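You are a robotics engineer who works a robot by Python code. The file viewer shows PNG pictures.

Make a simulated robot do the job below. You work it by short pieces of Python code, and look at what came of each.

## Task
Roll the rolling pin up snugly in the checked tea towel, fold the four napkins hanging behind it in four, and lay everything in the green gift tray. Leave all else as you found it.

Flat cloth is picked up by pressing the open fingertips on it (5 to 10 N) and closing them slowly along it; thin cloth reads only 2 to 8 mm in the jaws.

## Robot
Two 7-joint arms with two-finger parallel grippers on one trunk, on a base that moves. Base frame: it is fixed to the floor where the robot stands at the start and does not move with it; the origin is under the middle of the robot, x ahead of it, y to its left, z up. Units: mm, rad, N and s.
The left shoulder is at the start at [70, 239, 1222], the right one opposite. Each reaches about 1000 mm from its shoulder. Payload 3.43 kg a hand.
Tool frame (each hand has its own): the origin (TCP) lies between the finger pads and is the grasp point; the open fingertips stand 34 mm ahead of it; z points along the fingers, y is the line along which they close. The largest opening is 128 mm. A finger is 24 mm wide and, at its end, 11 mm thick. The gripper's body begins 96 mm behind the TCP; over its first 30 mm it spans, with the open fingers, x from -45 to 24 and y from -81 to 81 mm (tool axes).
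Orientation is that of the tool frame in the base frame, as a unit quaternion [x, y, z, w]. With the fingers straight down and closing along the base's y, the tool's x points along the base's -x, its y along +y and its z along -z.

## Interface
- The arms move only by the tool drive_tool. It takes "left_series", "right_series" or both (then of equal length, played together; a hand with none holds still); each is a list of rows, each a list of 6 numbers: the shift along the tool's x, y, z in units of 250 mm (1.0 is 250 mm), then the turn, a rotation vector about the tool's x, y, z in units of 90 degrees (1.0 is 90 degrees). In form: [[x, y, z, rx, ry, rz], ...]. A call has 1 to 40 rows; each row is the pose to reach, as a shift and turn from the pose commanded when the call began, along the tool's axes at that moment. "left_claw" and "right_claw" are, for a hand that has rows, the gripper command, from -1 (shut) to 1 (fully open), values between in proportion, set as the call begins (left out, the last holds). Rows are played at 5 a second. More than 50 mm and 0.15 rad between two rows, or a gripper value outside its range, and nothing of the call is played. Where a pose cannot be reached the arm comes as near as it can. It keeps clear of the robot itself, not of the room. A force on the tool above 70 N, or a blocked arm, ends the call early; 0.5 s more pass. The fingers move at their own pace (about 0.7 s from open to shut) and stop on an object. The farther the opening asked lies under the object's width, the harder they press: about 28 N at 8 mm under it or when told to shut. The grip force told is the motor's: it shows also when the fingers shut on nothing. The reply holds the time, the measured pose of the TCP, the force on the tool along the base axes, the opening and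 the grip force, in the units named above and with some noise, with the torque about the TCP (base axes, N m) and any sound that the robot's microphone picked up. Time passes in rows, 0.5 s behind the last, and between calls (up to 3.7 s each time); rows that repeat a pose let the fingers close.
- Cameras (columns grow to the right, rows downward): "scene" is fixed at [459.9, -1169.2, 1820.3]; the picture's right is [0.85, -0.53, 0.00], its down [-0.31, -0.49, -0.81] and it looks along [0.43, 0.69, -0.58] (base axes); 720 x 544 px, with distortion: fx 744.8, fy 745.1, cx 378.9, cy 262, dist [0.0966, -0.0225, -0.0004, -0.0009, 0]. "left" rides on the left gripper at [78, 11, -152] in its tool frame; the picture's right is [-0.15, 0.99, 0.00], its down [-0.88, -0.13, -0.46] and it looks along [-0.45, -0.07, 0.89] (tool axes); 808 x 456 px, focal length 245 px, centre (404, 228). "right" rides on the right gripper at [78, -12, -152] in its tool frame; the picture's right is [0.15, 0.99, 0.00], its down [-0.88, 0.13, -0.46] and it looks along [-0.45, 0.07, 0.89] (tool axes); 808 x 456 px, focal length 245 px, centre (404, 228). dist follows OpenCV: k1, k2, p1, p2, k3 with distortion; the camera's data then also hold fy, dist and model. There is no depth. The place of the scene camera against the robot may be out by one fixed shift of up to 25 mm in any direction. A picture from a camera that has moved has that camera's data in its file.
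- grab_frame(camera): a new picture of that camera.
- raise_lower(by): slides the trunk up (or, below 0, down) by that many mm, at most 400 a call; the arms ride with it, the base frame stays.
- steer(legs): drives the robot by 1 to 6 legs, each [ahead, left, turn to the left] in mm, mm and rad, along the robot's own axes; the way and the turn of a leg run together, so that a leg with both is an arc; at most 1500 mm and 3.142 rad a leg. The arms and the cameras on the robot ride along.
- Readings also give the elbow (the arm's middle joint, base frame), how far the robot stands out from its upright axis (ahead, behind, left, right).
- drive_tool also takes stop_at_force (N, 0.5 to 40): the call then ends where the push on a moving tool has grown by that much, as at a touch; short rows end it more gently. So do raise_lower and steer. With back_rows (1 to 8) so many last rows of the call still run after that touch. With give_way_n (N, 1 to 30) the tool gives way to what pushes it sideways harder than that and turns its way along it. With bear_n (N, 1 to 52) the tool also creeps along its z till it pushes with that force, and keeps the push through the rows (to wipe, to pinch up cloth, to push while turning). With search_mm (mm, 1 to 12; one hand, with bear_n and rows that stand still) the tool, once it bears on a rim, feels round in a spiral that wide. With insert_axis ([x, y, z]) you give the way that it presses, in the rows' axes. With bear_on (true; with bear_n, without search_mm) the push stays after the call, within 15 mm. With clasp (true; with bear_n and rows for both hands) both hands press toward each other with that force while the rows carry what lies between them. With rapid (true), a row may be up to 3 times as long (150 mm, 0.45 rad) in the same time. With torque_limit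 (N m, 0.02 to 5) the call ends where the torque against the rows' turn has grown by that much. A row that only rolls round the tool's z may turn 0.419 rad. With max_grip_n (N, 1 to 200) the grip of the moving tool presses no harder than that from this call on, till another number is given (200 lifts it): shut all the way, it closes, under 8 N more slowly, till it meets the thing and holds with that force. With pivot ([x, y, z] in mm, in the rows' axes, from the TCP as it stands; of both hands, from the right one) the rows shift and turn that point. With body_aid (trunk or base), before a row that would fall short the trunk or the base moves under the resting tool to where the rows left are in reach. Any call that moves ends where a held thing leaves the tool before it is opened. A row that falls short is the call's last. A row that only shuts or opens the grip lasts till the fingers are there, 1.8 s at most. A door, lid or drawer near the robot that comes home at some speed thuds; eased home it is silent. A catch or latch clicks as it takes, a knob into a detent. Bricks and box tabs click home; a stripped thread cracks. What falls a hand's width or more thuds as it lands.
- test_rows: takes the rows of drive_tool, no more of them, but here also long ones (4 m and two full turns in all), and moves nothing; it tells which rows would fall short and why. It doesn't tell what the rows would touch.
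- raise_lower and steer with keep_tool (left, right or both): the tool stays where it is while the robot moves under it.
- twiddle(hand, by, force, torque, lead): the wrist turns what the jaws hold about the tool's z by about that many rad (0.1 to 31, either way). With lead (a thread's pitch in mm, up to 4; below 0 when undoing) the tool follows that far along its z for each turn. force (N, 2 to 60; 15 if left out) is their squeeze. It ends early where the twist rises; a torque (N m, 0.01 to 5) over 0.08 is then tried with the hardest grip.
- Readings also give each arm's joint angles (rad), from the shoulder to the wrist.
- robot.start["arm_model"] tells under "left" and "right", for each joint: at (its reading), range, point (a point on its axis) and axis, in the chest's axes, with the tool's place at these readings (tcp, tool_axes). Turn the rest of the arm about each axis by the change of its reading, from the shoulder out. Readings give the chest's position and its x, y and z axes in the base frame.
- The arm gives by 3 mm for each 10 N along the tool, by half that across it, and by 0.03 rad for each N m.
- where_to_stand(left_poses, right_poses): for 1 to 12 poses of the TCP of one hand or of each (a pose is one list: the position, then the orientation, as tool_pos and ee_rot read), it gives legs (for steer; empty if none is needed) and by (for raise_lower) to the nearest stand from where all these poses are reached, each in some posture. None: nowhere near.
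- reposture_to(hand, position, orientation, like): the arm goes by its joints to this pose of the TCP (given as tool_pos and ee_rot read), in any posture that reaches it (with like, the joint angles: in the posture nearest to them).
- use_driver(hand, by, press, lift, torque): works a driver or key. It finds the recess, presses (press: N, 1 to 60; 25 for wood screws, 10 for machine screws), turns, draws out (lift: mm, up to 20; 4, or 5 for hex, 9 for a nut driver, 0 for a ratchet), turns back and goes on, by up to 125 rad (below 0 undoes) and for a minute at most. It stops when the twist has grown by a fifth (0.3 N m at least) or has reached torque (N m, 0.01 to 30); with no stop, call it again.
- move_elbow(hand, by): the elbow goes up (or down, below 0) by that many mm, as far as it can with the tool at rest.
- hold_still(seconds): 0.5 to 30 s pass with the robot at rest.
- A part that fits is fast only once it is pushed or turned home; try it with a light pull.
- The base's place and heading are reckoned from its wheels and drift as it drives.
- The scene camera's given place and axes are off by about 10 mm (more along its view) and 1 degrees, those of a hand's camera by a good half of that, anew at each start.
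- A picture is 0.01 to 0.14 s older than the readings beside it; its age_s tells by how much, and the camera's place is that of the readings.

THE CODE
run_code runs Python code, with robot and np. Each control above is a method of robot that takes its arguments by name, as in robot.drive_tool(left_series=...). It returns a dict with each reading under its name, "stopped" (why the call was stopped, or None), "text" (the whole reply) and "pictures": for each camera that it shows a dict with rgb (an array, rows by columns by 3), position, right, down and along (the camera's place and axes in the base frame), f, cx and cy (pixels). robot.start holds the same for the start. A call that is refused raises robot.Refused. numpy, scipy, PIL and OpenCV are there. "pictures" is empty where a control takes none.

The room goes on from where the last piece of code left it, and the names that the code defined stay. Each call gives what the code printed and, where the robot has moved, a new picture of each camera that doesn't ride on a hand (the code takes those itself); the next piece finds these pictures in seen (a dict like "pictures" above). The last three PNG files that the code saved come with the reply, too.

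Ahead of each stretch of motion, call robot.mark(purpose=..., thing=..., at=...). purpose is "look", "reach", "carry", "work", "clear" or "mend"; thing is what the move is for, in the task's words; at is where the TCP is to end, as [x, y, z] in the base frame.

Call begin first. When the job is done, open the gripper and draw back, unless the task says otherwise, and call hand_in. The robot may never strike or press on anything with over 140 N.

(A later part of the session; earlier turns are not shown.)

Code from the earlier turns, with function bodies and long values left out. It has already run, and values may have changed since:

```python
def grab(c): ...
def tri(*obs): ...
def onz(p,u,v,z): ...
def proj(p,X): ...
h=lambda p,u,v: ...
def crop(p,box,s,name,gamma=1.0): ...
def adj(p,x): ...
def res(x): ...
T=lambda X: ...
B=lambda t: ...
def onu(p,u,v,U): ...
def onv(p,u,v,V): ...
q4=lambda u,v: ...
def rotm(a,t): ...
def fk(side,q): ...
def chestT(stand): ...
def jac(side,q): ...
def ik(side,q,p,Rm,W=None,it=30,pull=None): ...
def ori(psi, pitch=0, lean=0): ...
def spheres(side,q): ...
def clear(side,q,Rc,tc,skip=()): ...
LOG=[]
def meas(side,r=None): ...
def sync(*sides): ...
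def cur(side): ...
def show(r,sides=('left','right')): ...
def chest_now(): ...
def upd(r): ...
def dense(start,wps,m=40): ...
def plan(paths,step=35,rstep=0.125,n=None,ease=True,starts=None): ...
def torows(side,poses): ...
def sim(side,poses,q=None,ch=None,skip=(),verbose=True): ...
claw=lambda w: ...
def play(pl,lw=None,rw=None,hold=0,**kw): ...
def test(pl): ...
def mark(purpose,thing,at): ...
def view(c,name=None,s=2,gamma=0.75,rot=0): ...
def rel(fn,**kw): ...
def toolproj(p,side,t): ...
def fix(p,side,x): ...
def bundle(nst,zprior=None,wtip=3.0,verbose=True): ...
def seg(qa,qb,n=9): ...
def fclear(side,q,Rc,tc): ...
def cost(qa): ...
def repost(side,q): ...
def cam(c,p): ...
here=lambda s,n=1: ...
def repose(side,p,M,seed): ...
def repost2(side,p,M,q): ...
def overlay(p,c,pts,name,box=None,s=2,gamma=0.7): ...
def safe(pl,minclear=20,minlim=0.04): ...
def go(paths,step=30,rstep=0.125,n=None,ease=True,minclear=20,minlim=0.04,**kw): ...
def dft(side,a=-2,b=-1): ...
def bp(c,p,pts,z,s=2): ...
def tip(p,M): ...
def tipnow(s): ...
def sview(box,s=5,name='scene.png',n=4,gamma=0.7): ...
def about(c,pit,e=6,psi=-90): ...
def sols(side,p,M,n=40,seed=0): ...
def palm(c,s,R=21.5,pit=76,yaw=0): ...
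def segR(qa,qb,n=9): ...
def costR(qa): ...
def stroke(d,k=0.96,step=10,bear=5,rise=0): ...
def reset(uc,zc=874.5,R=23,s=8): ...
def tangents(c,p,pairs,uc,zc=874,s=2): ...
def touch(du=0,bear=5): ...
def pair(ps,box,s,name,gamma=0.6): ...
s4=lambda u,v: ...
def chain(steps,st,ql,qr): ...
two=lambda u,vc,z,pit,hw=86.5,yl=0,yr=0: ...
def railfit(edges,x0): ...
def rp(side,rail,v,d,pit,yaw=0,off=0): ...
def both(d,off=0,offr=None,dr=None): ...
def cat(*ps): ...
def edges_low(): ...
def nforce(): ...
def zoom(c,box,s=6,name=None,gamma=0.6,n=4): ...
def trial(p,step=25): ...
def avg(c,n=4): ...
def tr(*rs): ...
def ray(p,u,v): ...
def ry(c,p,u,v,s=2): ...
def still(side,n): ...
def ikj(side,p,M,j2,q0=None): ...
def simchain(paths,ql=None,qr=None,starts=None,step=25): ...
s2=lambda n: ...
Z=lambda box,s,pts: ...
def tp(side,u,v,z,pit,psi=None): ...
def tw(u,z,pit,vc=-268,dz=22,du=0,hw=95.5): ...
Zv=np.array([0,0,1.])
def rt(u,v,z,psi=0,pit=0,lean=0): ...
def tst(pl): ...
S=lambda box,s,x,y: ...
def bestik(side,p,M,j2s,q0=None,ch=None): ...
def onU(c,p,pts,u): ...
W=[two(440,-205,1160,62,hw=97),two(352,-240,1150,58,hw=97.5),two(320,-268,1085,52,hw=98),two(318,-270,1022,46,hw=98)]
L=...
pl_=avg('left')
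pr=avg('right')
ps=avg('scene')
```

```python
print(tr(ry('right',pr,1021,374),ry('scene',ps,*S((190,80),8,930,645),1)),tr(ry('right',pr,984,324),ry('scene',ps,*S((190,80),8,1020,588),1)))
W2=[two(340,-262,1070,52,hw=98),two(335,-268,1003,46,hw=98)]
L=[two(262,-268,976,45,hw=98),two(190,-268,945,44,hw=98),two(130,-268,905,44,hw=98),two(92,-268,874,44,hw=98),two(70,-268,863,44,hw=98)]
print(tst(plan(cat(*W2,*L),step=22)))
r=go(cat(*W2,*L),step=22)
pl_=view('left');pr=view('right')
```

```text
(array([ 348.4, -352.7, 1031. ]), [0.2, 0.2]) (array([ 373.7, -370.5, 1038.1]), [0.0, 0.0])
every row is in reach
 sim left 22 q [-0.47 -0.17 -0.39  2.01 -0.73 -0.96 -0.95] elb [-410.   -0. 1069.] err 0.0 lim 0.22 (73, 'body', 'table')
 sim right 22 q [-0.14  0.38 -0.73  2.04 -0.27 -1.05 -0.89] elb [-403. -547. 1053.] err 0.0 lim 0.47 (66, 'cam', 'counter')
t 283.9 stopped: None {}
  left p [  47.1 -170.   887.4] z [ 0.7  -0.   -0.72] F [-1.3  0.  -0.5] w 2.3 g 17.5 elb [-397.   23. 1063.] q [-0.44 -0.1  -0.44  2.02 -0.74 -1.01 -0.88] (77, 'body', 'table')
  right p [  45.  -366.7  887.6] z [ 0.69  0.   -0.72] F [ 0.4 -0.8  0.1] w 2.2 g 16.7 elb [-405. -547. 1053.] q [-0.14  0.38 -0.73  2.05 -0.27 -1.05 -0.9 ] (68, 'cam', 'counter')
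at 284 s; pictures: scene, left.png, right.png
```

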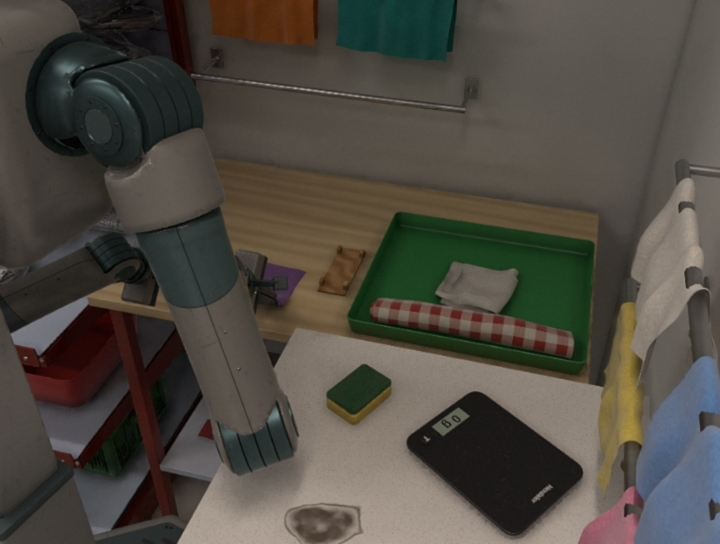

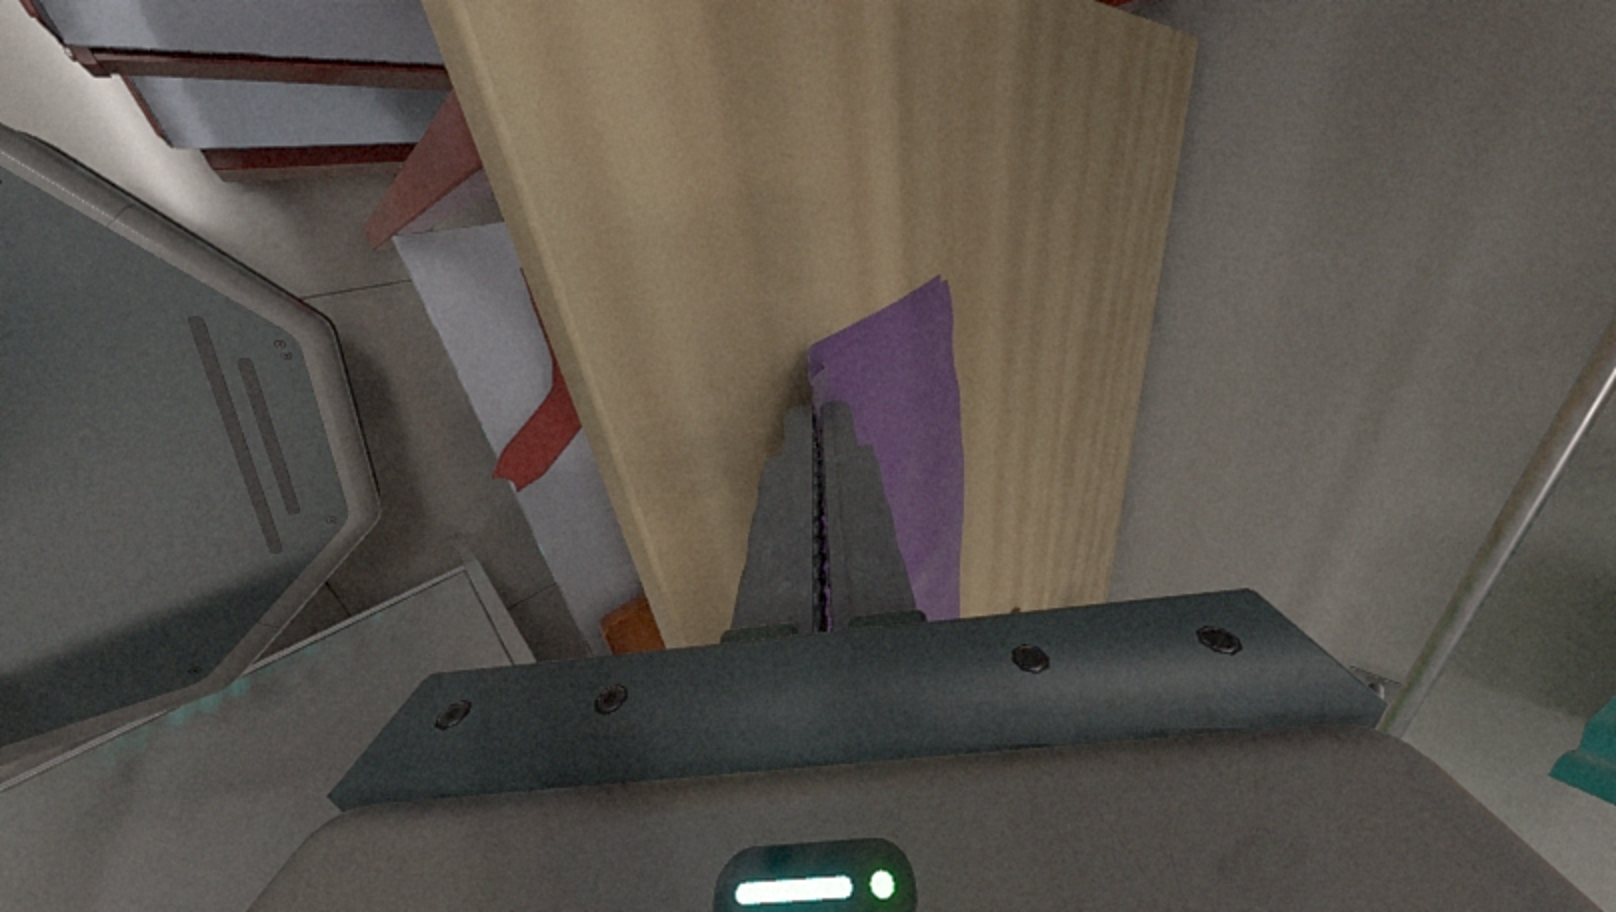

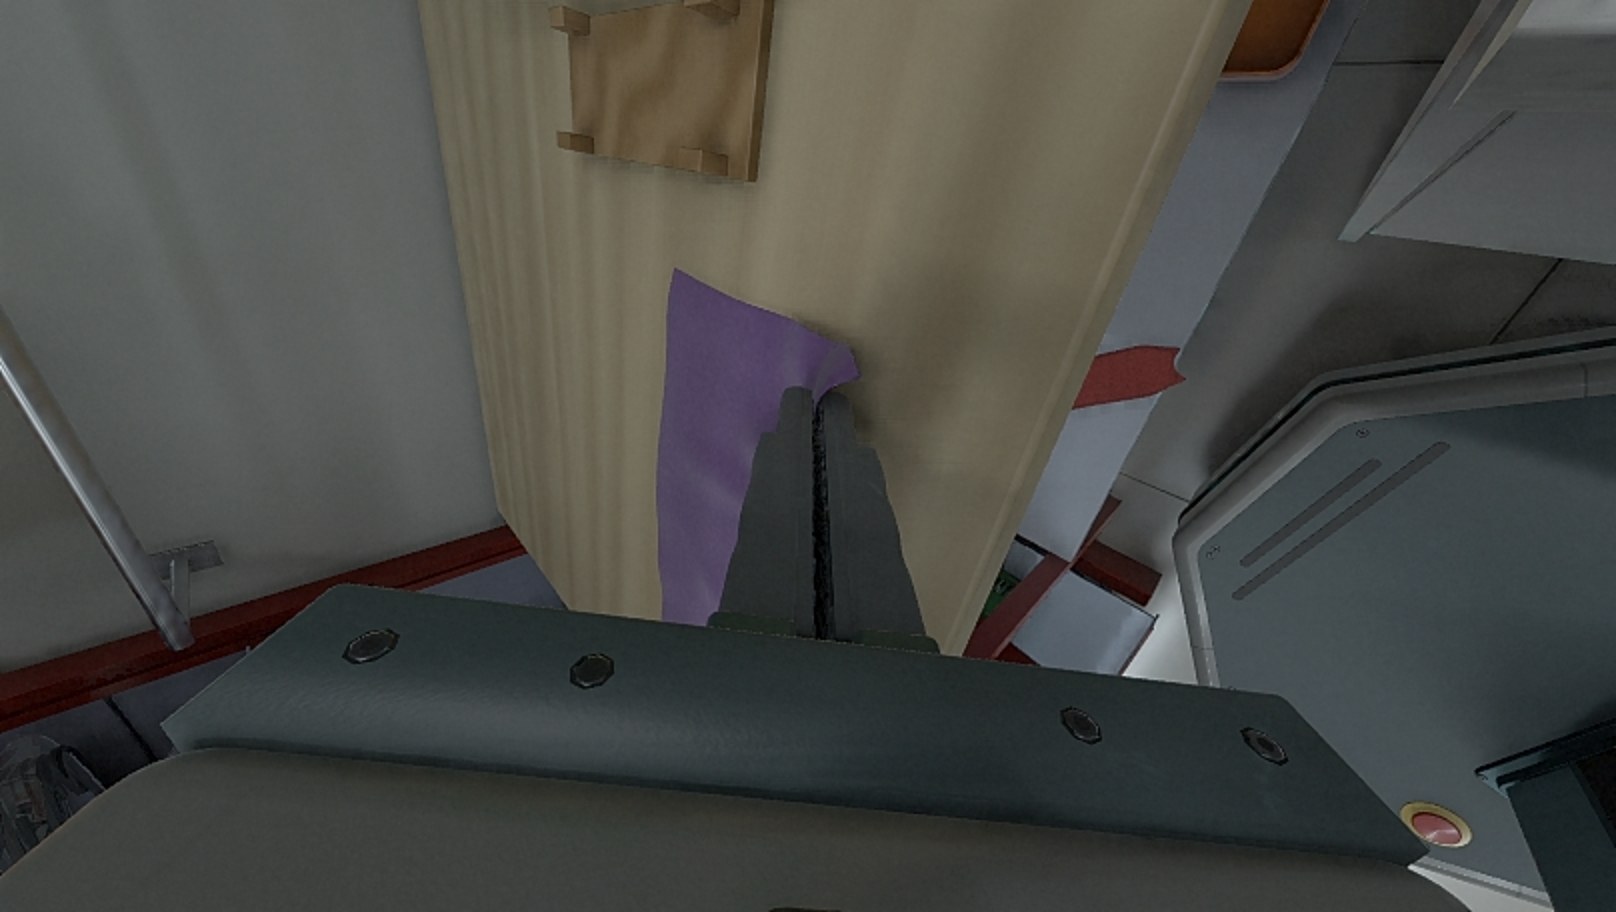

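```python
def release_fold(rtarget,ltarget):
    pL,ML=cur('left');pR,MR=cur('right')
    a={'left':[(pL-ML[:,2]*22+np.array([-6,0,3]),ML)],'right':[(pR-MR[:,2]*22+np.array([-6,0,3]),MR)]}
    p1=plan(a,step=6)
    for s in p1: p1[s]=[cur(s)]+list(p1[s])
    play(p1,lw=16,rw=16,max_grip_n=200)
    u,v,z=rtarget
    b={'left':[tp('left',65,-165,905,40,90),tp('left',100,-155,925,36,90),tp('left',*ltarget,90)],
       'right':[rt(68,-368,905,-80,34,0),rt(100,-374,915,-42,14,0),rt(u,v,z,0,0,0)]}
    return go(b,step=24,lw=40,rw=44,minlim=0.02)
mark('clear','purple napkin',[125,-378,925])
r=release_fold((127,-376,893),(150,-145,945,34))
pl_=view('left');pr=view('right')
```

```text
t 286.0 stopped: None {}
  left p [  26.1 -170.2  905.7] z [ 0.7  -0.   -0.72] F [-0.8 -0.3 -0.8] w 16.3 g 0.1 elb [-413.   29. 1069.] q [-0.48 -0.1  -0.49  2.08 -0.76 -1.05 -0.87] (105, 'body', 'table')
  right p [  23.8 -366.9  906.9] z [ 0.69  0.   -0.72] F [ 0.5 -1.3  0. ] w 16.1 g 0.0 elb [-423. -553. 1058.] q [-0.18  0.4  -0.73  2.13 -0.28 -1.09 -0.9 ] (86, 'up', 'counter')
 sim left 16 q [-0.15 -0.12 -0.32  2.18 -0.42 -1.52 -1.19] elb [-280.   -9. 1035.] err 0.0 lim 0.28 (85, 'cam', 'shA')
 sim right 16 q [ 0.66  0.38 -1.1   1.7   0.76 -1.68 -2.31] elb [-117. -609. 1148.] err 0.0 lim 0.29 (83, 'up', 'counter')
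t 289.8 stopped: None {}
  left p [ 131.3 -144.7  973. ] z [ 0.57 -0.   -0.82] F [-1.5 -0.9 -0.9] w 40.3 g 0.0 elb [-282.   -3. 1035.] q [-0.16 -0.11 -0.32  2.2  -0.42 -1.52 -1.18] (82, 'cam', 'shA')
  right p [ 125.7 -376.7  926.9] z [ 0.  0. -1.] F [-0.7 -0.3  0.7] w 44.2 g 0.1 elb [-119. -612. 1145.] q [ 0.65  0.39 -1.09  1.73  0.75 -1.7  -2.3 ] (157, 'body', 'table')
at 290 s; pictures: scene, left.png, right.png
```

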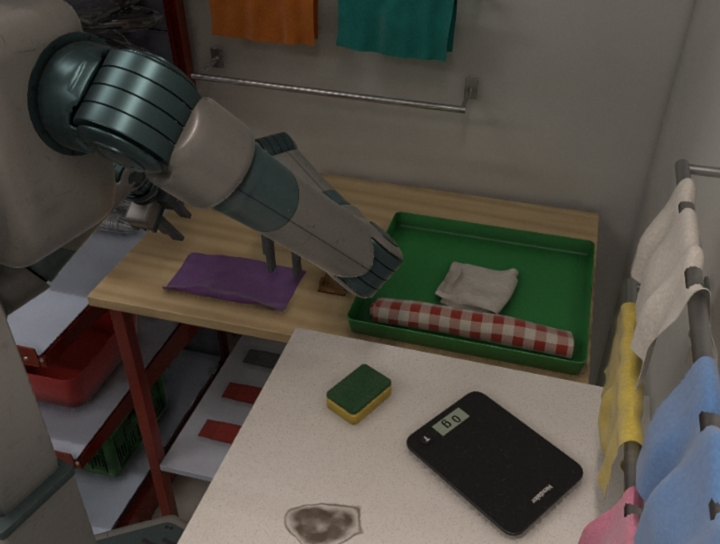

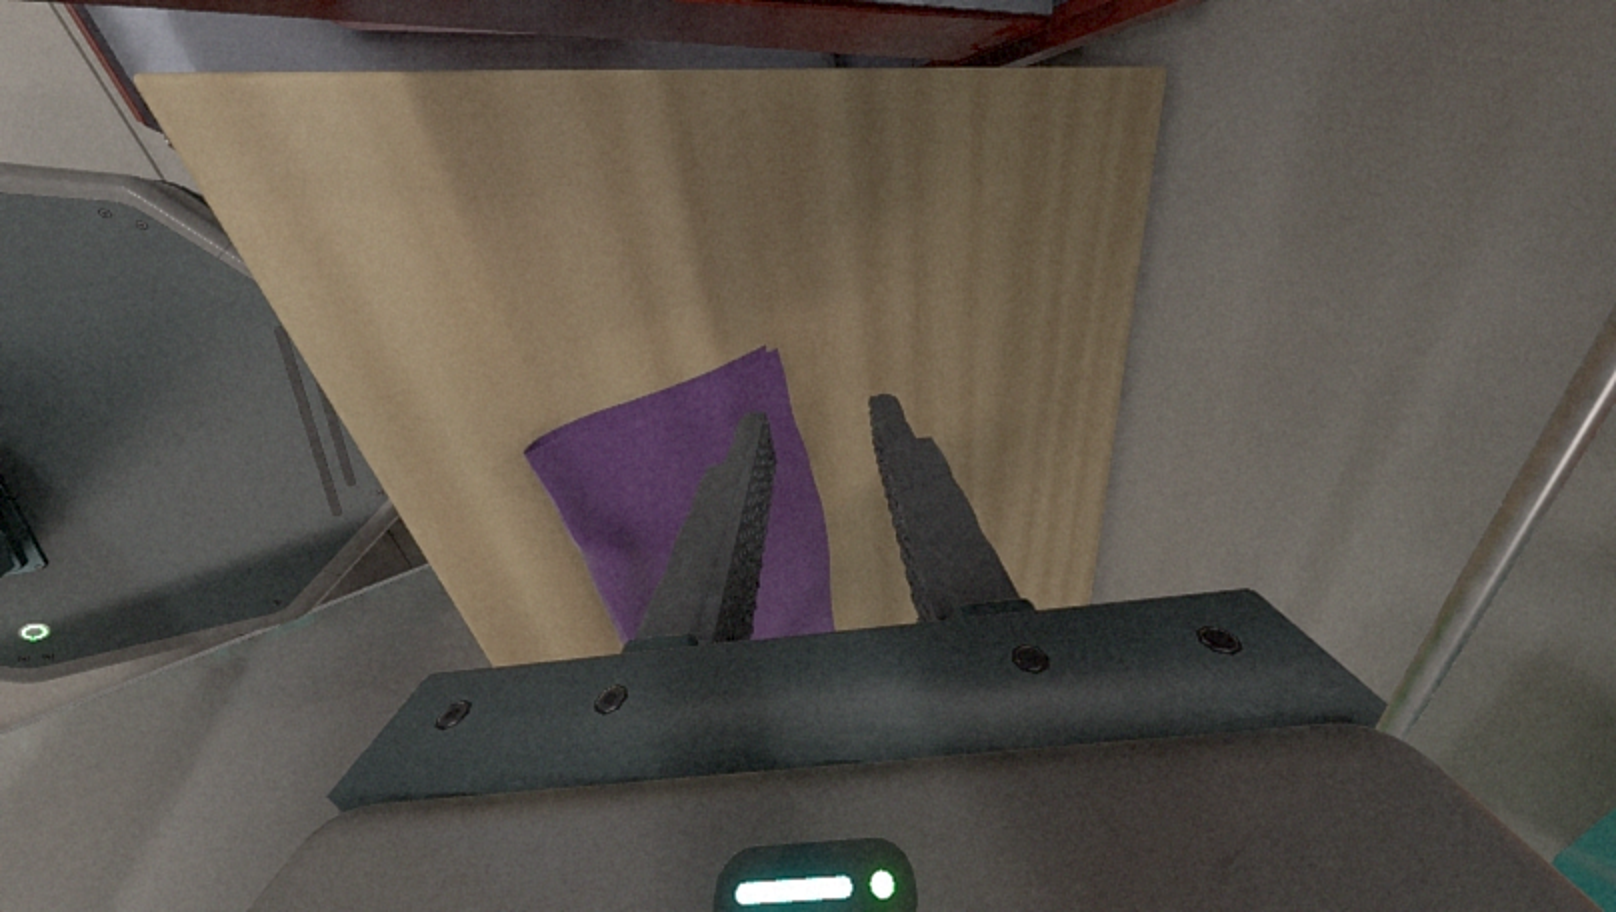

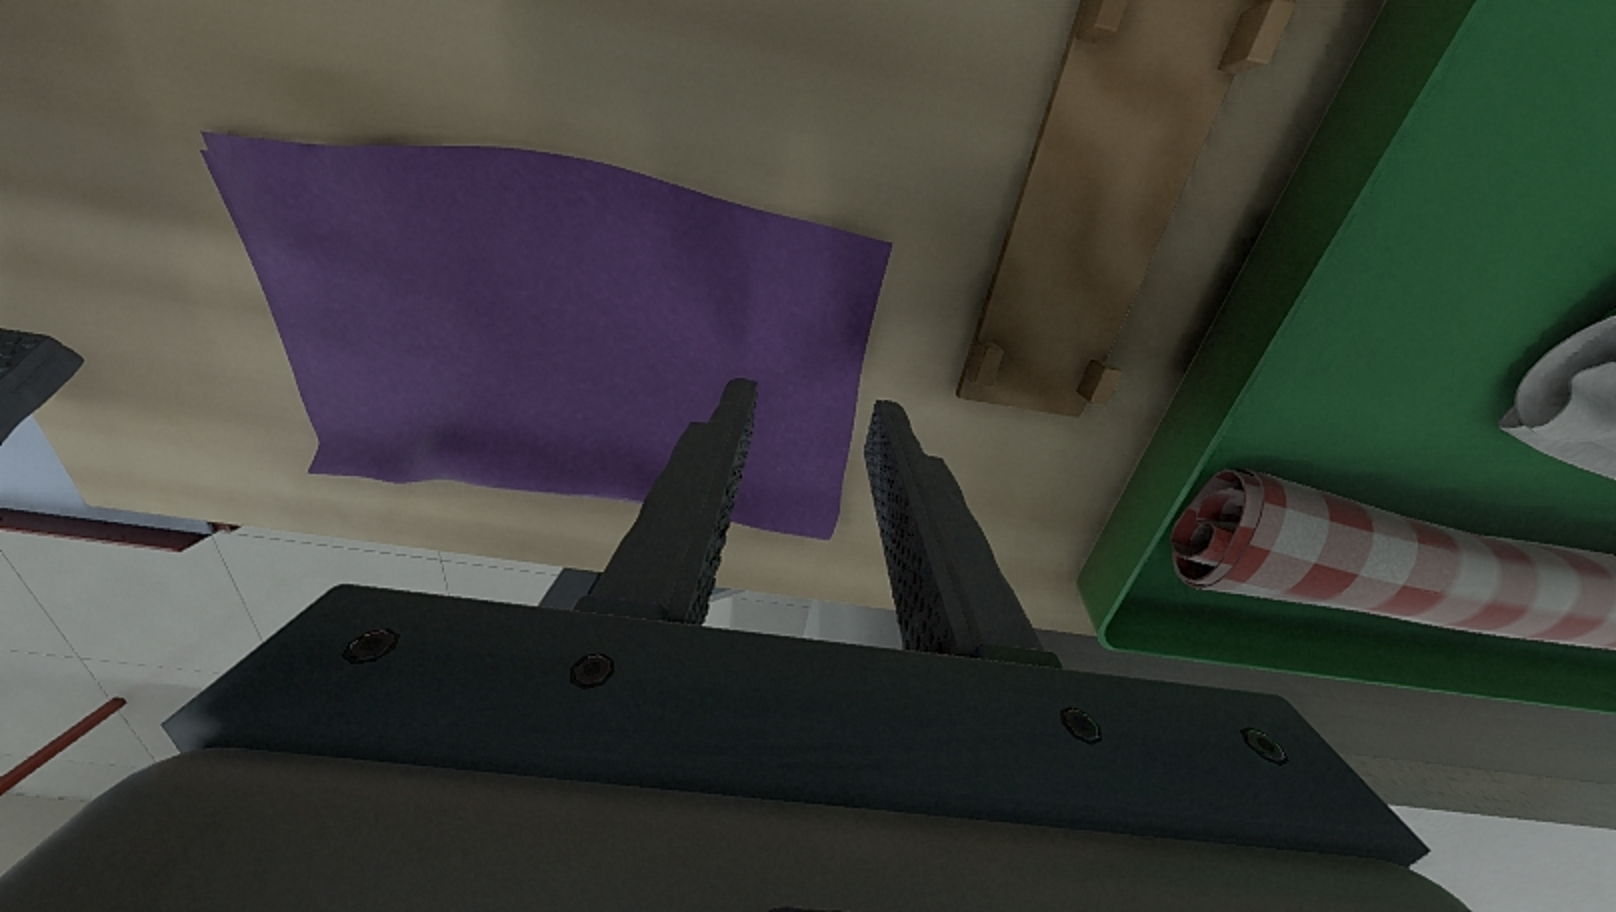

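```python
pr=zoom('right',(760,210,960,560),5,gamma=0.7,n=8)
print(bp('right',pr,[(891,243),(872,320),(857,400),(845,480),(831,540),(202,132),(201,151),(309,472)],852))
print(bp('right',pr,[(831,540),(309,472)],858))
```

```text
[[ 190.7 -399.   852. ]
 [ 159.2 -398.   852. ]
 [ 121.8 -398.9  852. ]
 [  78.2 -401.6  852. ]
 [  39.8 -401.2  852. ]
 [ 187.5 -134.2  852. ]
 [ 180.9 -131.4  852. ]
 [  38.7 -129.6  852. ]]
[[  44.2 -400.2  858. ]
 [  43.1 -136.1  858. ]]
at 290 s; pictures: right_z.png
```

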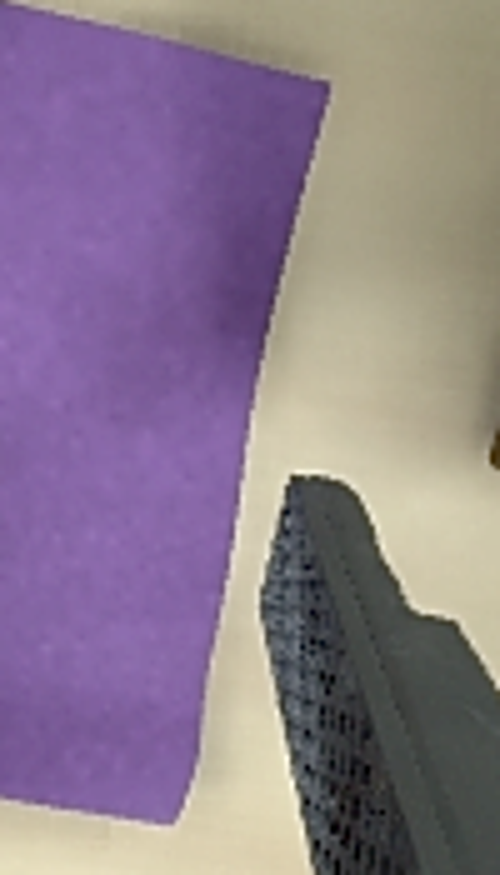

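```python
def scoop(E,psi,name,w=46,gap=2.5):
    E=np.array([E[0],E[1],0.]);n=np.array([-np.sin(np.radians(psi)),np.cos(np.radians(psi)),0]);c=E+(w/2-gap)*n
    mark('reach',name,c+885*Zv)
    go({'right':[rt(c[0],c[1],868,psi,0,0.9),rt(c[0],c[1],855,psi,0,0.9)]},step=12,rw=w,minlim=0.02)
    play(still('right',5),bear_n=8);dft('right')
    mark('work',name,c+885*Zv)
    return play(still('right',6),rw=0,bear_n=8,max_grip_n=22)
r=scoop((117,-399),0.5,'purple napkin')
pr=zoom('right',(560,140,1060,600),4,gamma=0.7,n=4);pl_=view('left')
```

```text
sim right 5 q [ 0.61  0.39 -1.1   1.66  0.73 -1.6  -2.35] elb [-134. -610. 1135.] err 0.0 lim 0.33 (116, 'body', 'table')
t 291.3 stopped: None {}
  right p [ 116.  -379.6  889. ] z [ 0.    0.02 -1.  ] F [-0.4  0.4  0.9] w 47.0 g 0.0 elb [-134. -613. 1135.] q [ 0.61  0.4  -1.11  1.68  0.72 -1.61 -2.34] (119, 'body', 'table')
t 292.4 stopped: None {}
  right p [ 115.5 -379.2  884.9] z [ 0.01  0.02 -1.  ] F [-0.  -0.9  9.2] w 47.0 g 0.0 elb [-136. -613. 1134.] q [ 0.61  0.4  -1.11  1.67  0.72 -1.59 -2.34] (115, 'body', 'table')
right dF [ 0.4 -1.3  8.3] dT [0.224 0.229 0.02 ] centre of pressure u,v -29.3 32.4
t 295.2 stopped: None {}
  right p [ 116.4 -378.9  885.5] z [-0.    0.02 -1.  ] F [-1.  -0.8  8.2] w 2.0 g 27.9 elb [-134. -612. 1135.] q [ 0.61  0.4  -1.12  1.66  0.73 -1.6  -2.34] (115, 'body', 'table')
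at 295 s; pictures: scene, right_z.png, left.png
```

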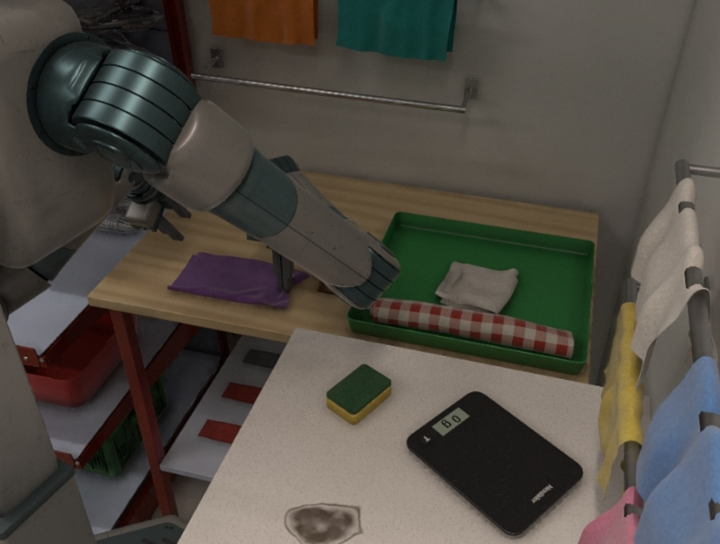

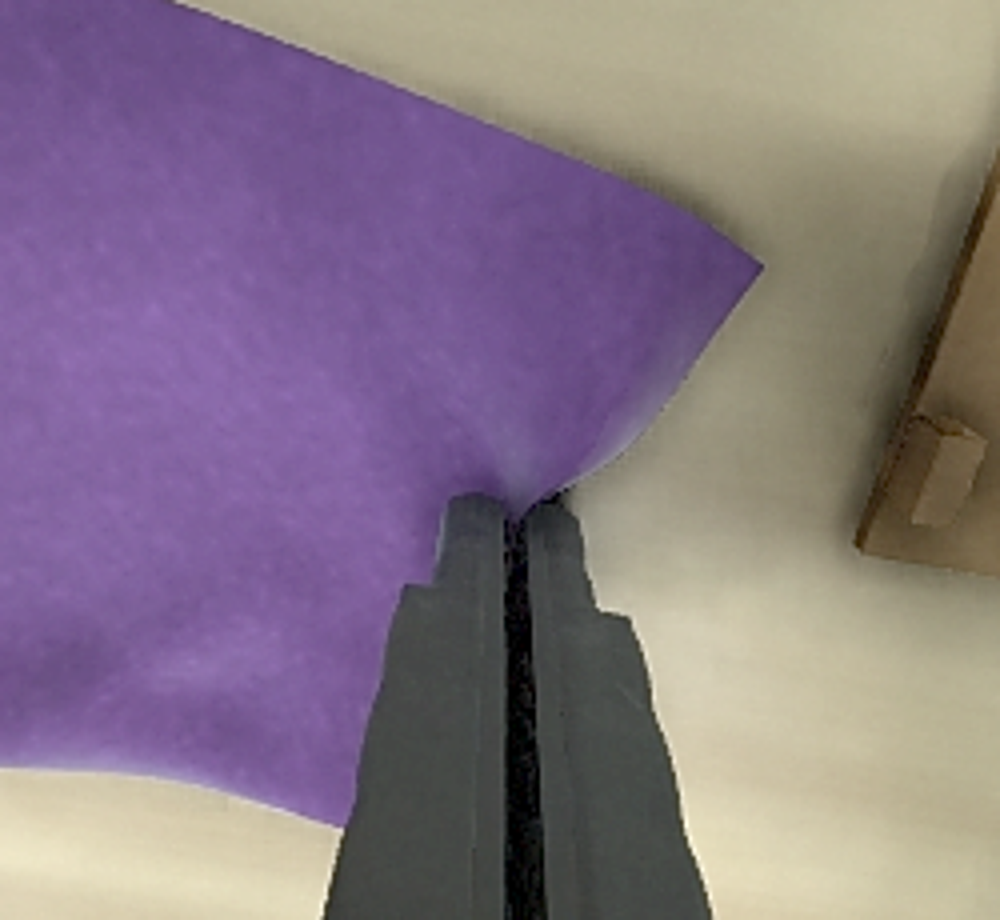

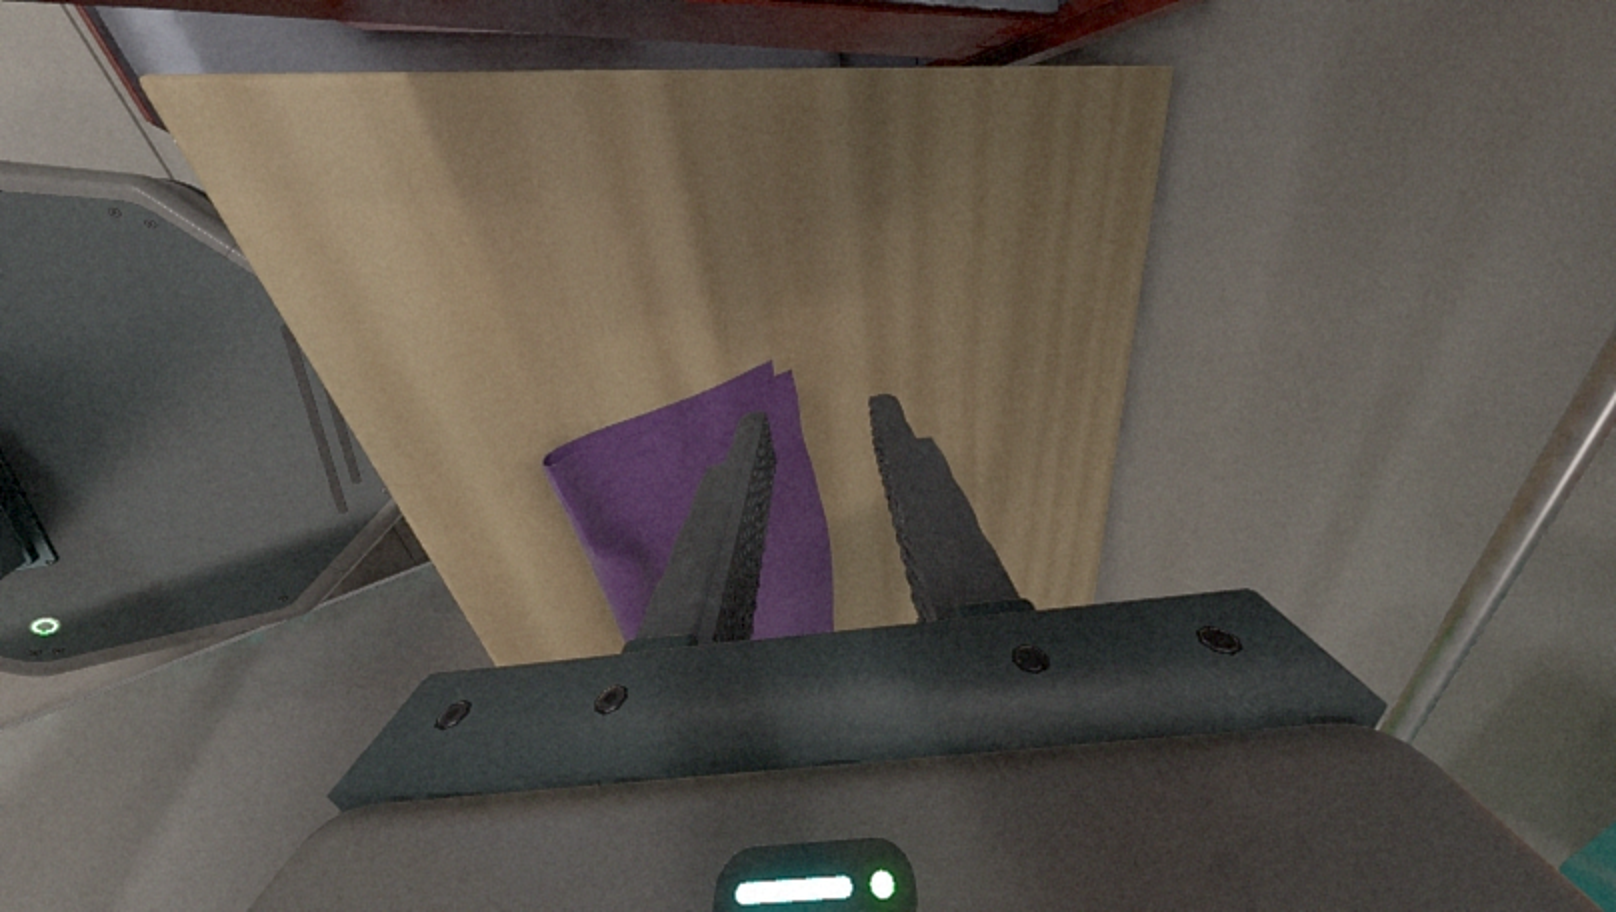

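```python
mark('carry','purple napkin',[180,-700,1010])
r=go({'right':[rt(117,-378,872,0,0,0),rt(124,-385,905,0,0,0)]},step=12,minlim=0.02)
pr=view('right');sview((160,220,360,330),6)
```

```text
sim right 6 q [ 0.67  0.41 -1.08  1.74  0.78 -1.71 -2.3 ] elb [-119. -620. 1152.] err 0.0 lim 0.3 (118, 'body', 'table')
t 296.8 stopped: None {}
  right p [ 123.1 -385.3  936.1] z [ 0.  0. -1.] F [ 0.1 -0.2  0. ] w 2.0 g 27.8 elb [-119. -622. 1151.] q [ 0.67  0.42 -1.09  1.76  0.77 -1.7  -2.29] (160, 'body', 'tray')
at 297 s; pictures: scene, right.png, scene.png
```

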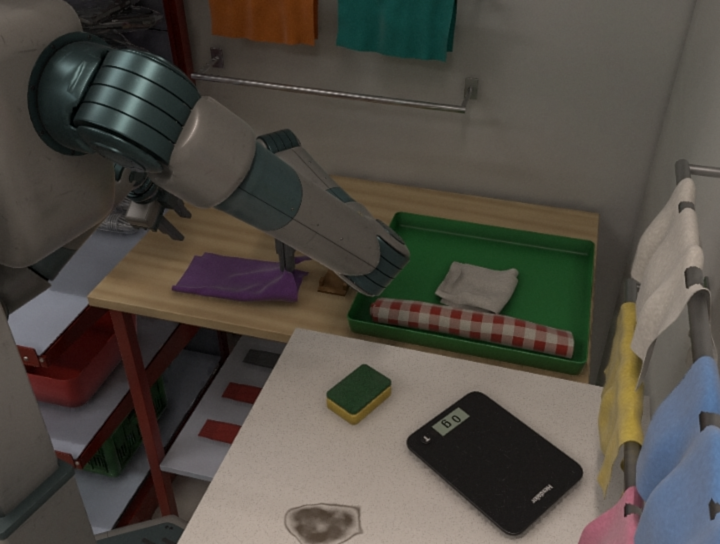

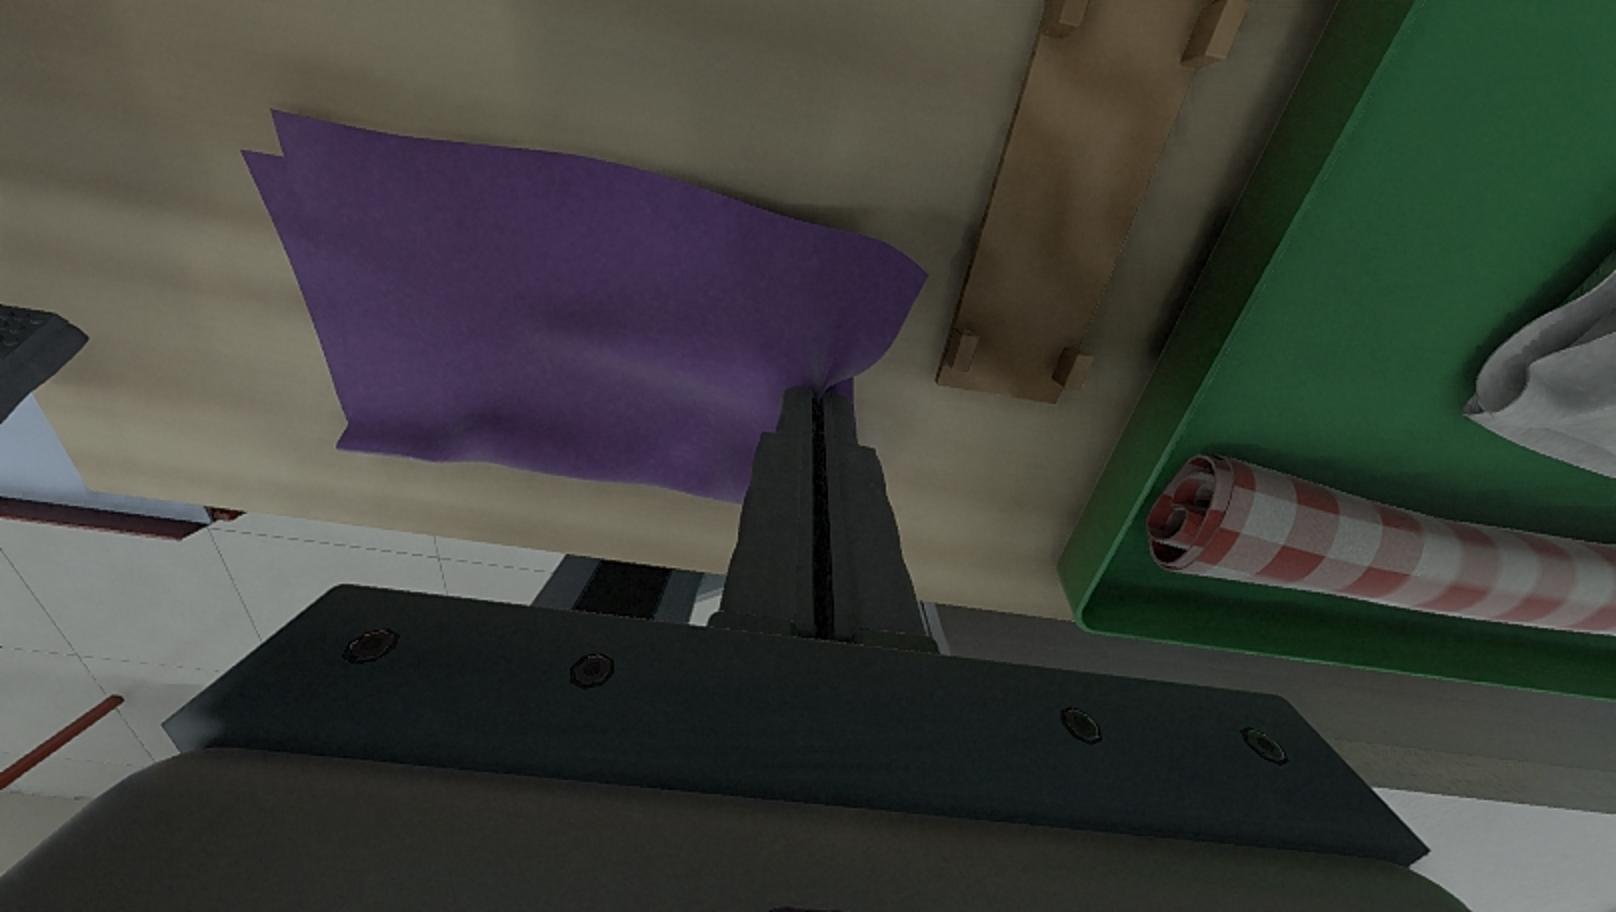

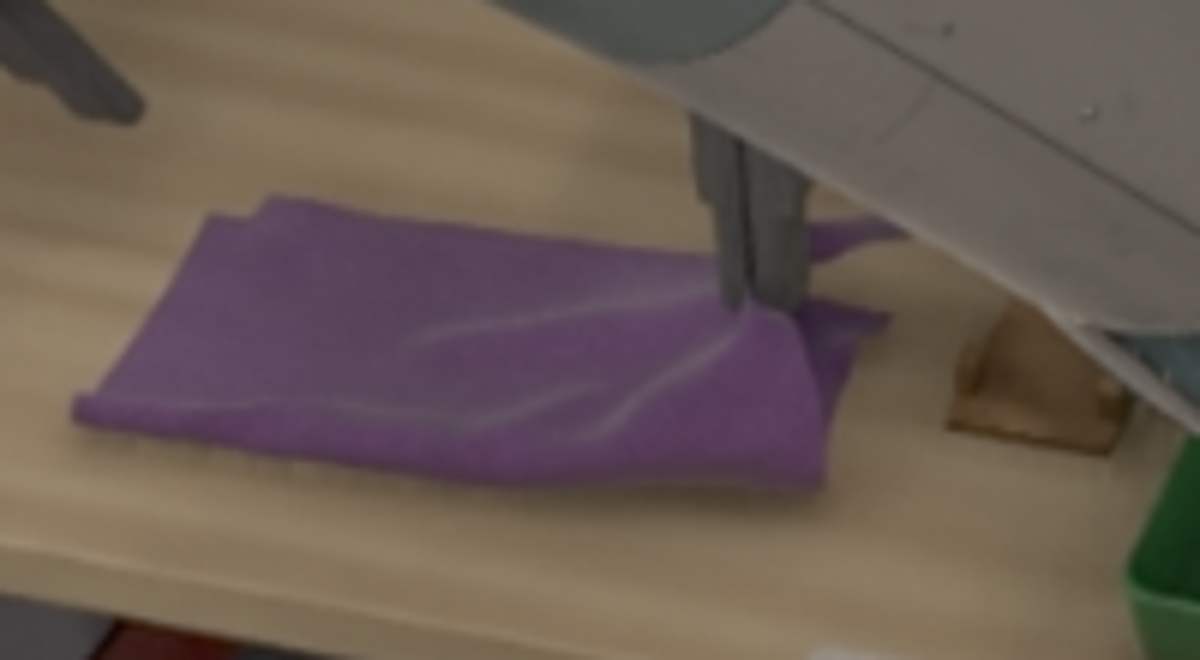

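```python
ps=avg('scene');pr=avg('right')
print(bp('scene',ps,[S((160,220),6,890,318),S((160,220),6,855,345),S((160,220),6,828,415),S((160,220),6,820,488)],851,s=1))
print(bp('right',pr,[(854,380),(854,400),(241,151),(271,109),(338,448)],851.5))
```

```text
[[ 186.3 -404.8  851. ]
 [ 167.9 -398.2  851. ]
 [ 127.5 -402.8  851. ]
 [  88.9 -414.   851. ]]
[[ 125.9 -405.7  851.5]
 [ 115.8 -407.8  851.5]
 [ 180.1 -145.4  851.5]
 [ 196.8 -162.   851.5]
 [  46.9 -147.6  851.5]]
at 297 s; pictures: none, as the robot has not moved
```

```python
mark('mend','purple napkin',[116,-386,885])
r=go({'right':[rt(115,-372,880,0,0,0),rt(112,-370,858,0,0,0)]},step=12,minlim=0.02)
pl=plan({'right':[rt(113,-373,866,0,0,1),rt(116,-385,874,0,0,1.6)]},step=7);pl['right']=[cur('right')]*2+list(pl['right'])
r=play(pl,rw=46,max_grip_n=200)
pr=view('right')
```

```text
sim right 6 q [ 0.62  0.38 -1.13  1.68  0.72 -1.62 -2.3 ] elb [-130. -606. 1135.] err 0.0 lim 0.31 (120, 'body', 'table')
t 298.6 stopped: None {}
  right p [ 111.2 -370.3  889.2] z [ 0.  0. -1.] F [ 0.2 -0.3  0.6] w 2.0 g 28.1 elb [-131. -609. 1134.] q [ 0.62  0.39 -1.14  1.69  0.71 -1.62 -2.29] (119, 'body', 'table')
t 300.6 stopped: None {}
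  right p [ 115.5 -386.   905.2] z [ 0.    0.02 -1.  ] F [ 0.4 -0.2  0.9] w 45.5 g 0.0 elb [-134. -622. 1140.] q [ 0.62  0.42 -1.1   1.72  0.75 -1.63 -2.32] (134, 'body', 'tray')
at 301 s; pictures: scene, right.png
```

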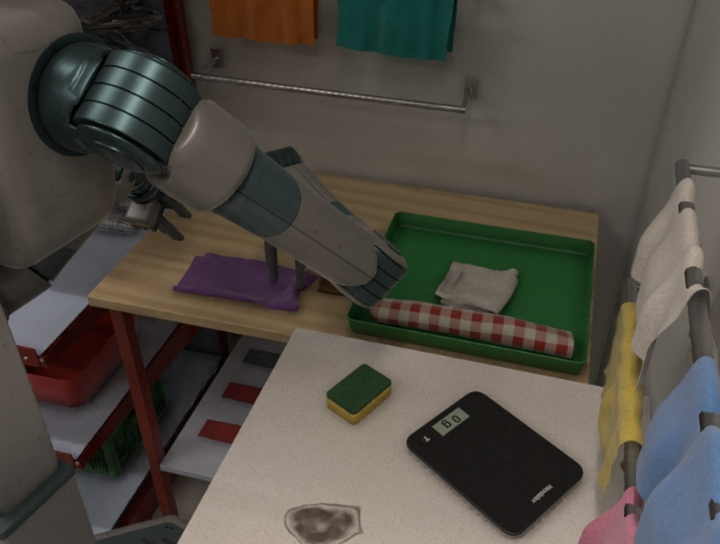

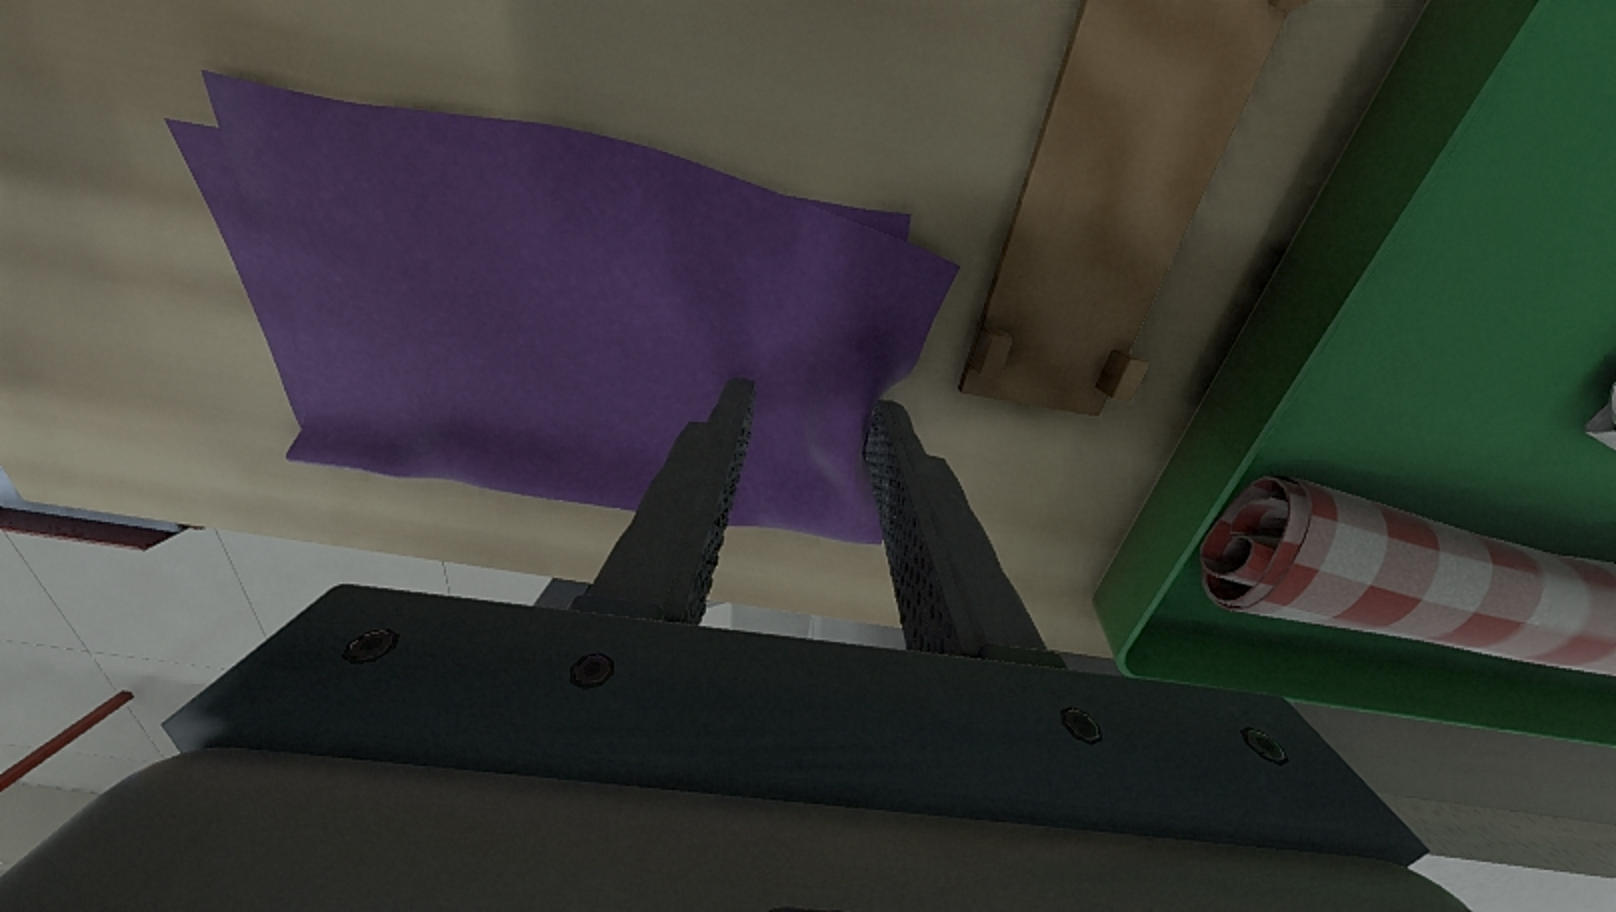

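```python
pr=zoom('right',(760,190,1000,560),5,gamma=0.6,n=8)
print(bp('right',pr,[(910,214),(959,267),(912,372),(878,398),(864,450),(870,500),(880,542),(165,119),(202,70)],852))
sview((240,240,340,320),10)
```

```text
[[ 192.1 -408.3  852. ]
 [ 177.7 -430.7  852. ]
 [ 135.5 -423.6  852. ]
 [ 122.2 -412.3  852. ]
 [  97.2 -411.6  852. ]
 [  72.2 -419.8  852. ]
 [  49.4 -429.7  852. ]
 [ 180.3 -148.5  852. ]
 [ 196.9 -167.   852. ]]
at 301 s; pictures: right_z.png, scene.png
```

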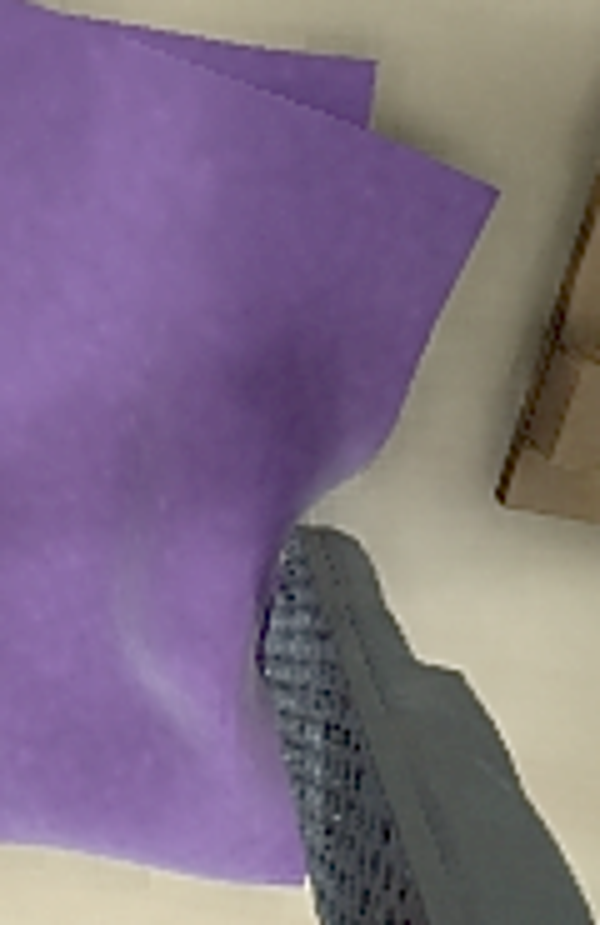

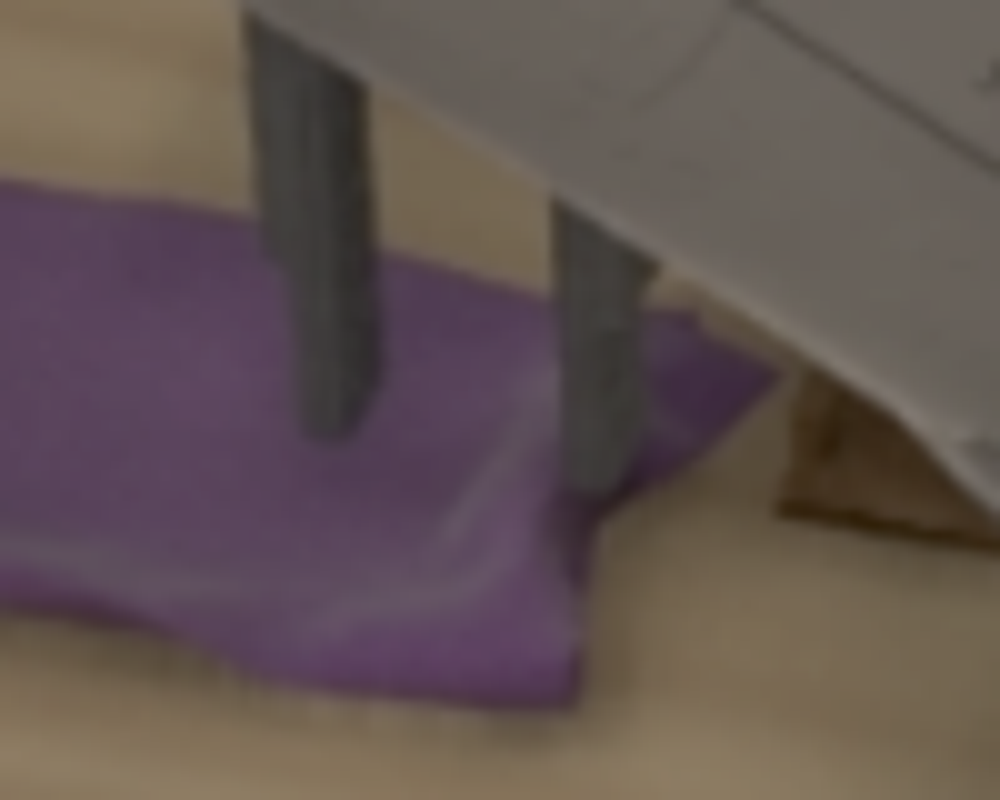

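```python
def tilt(psi,lean,shift=0.,n=2):
    p0,M0=cur('right');t0=p0+34*M0[:,2];M=ori(psi,0,lean);nn=np.array([-np.sin(np.radians(psi)),np.cos(np.radians(psi)),0])
    return plan({'right':[(t0+shift*nn-34*M[:,2],M)]},n=n,ease=False)
r=go({'right':[rt(110,-394,866,0,0,2.6),rt(110,-394,855,0,0,2.6)]},step=8,minlim=0.02);Lfree=len(LOG)-1
r=play(still('right',4),bear_n=8);dft('right',Lfree,-1)
r=play(tilt(0,2.6,16,4),bear_n=8);dft('right',Lfree,-1)
pr=zoom('right',(640,260,1000,560),5,gamma=0.6,n=4)
```

```text
sim right 5 q [ 0.6   0.44 -1.09  1.68  0.76 -1.57 -2.36] elb [-145. -627. 1137.] err 0.0 lim 0.38 (109, 'body', 'tray')
t 302.0 stopped: None {}
  right p [ 109.2 -395.9  886.1] z [-0.    0.04 -1.  ] F [-0.1 -0.4  1. ] w 45.5 g 0.0 elb [-145. -629. 1136.] q [ 0.6   0.44 -1.1   1.7   0.75 -1.58 -2.35] (110, 'body', 'tray')
t 303.0 stopped: None {}
  right p [ 109.5 -395.8  885. ] z [-0.    0.03 -1.  ] F [-1.1 -0.5  9.3] w 45.4 g 0.0 elb [-145. -627. 1136.] q [ 0.6   0.44 -1.1   1.69  0.74 -1.58 -2.35] (111, 'body', 'tray')
right dF [-1.1 -0.1  8.3] dT [-0.256  0.031  0.   ] centre of pressure u,v 0.5 -30.4
t 304.3 stopped: None {}
  right p [ 109.8 -382.3  885.2] z [ 0.    0.04 -1.  ] F [ 0.5 -5.8  6.3] w 46.3 g 2.1 elb [-141. -620. 1133.] q [ 0.6   0.42 -1.11  1.69  0.74 -1.58 -2.33] (114, 'body', 'table')
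right dF [ 0.6 -5.4  5.3] dT [-0.195  0.084  0.04 ] centre of pressure u,v -19.5 -1.9
at 304 s; pictures: scene, right_z.png
```

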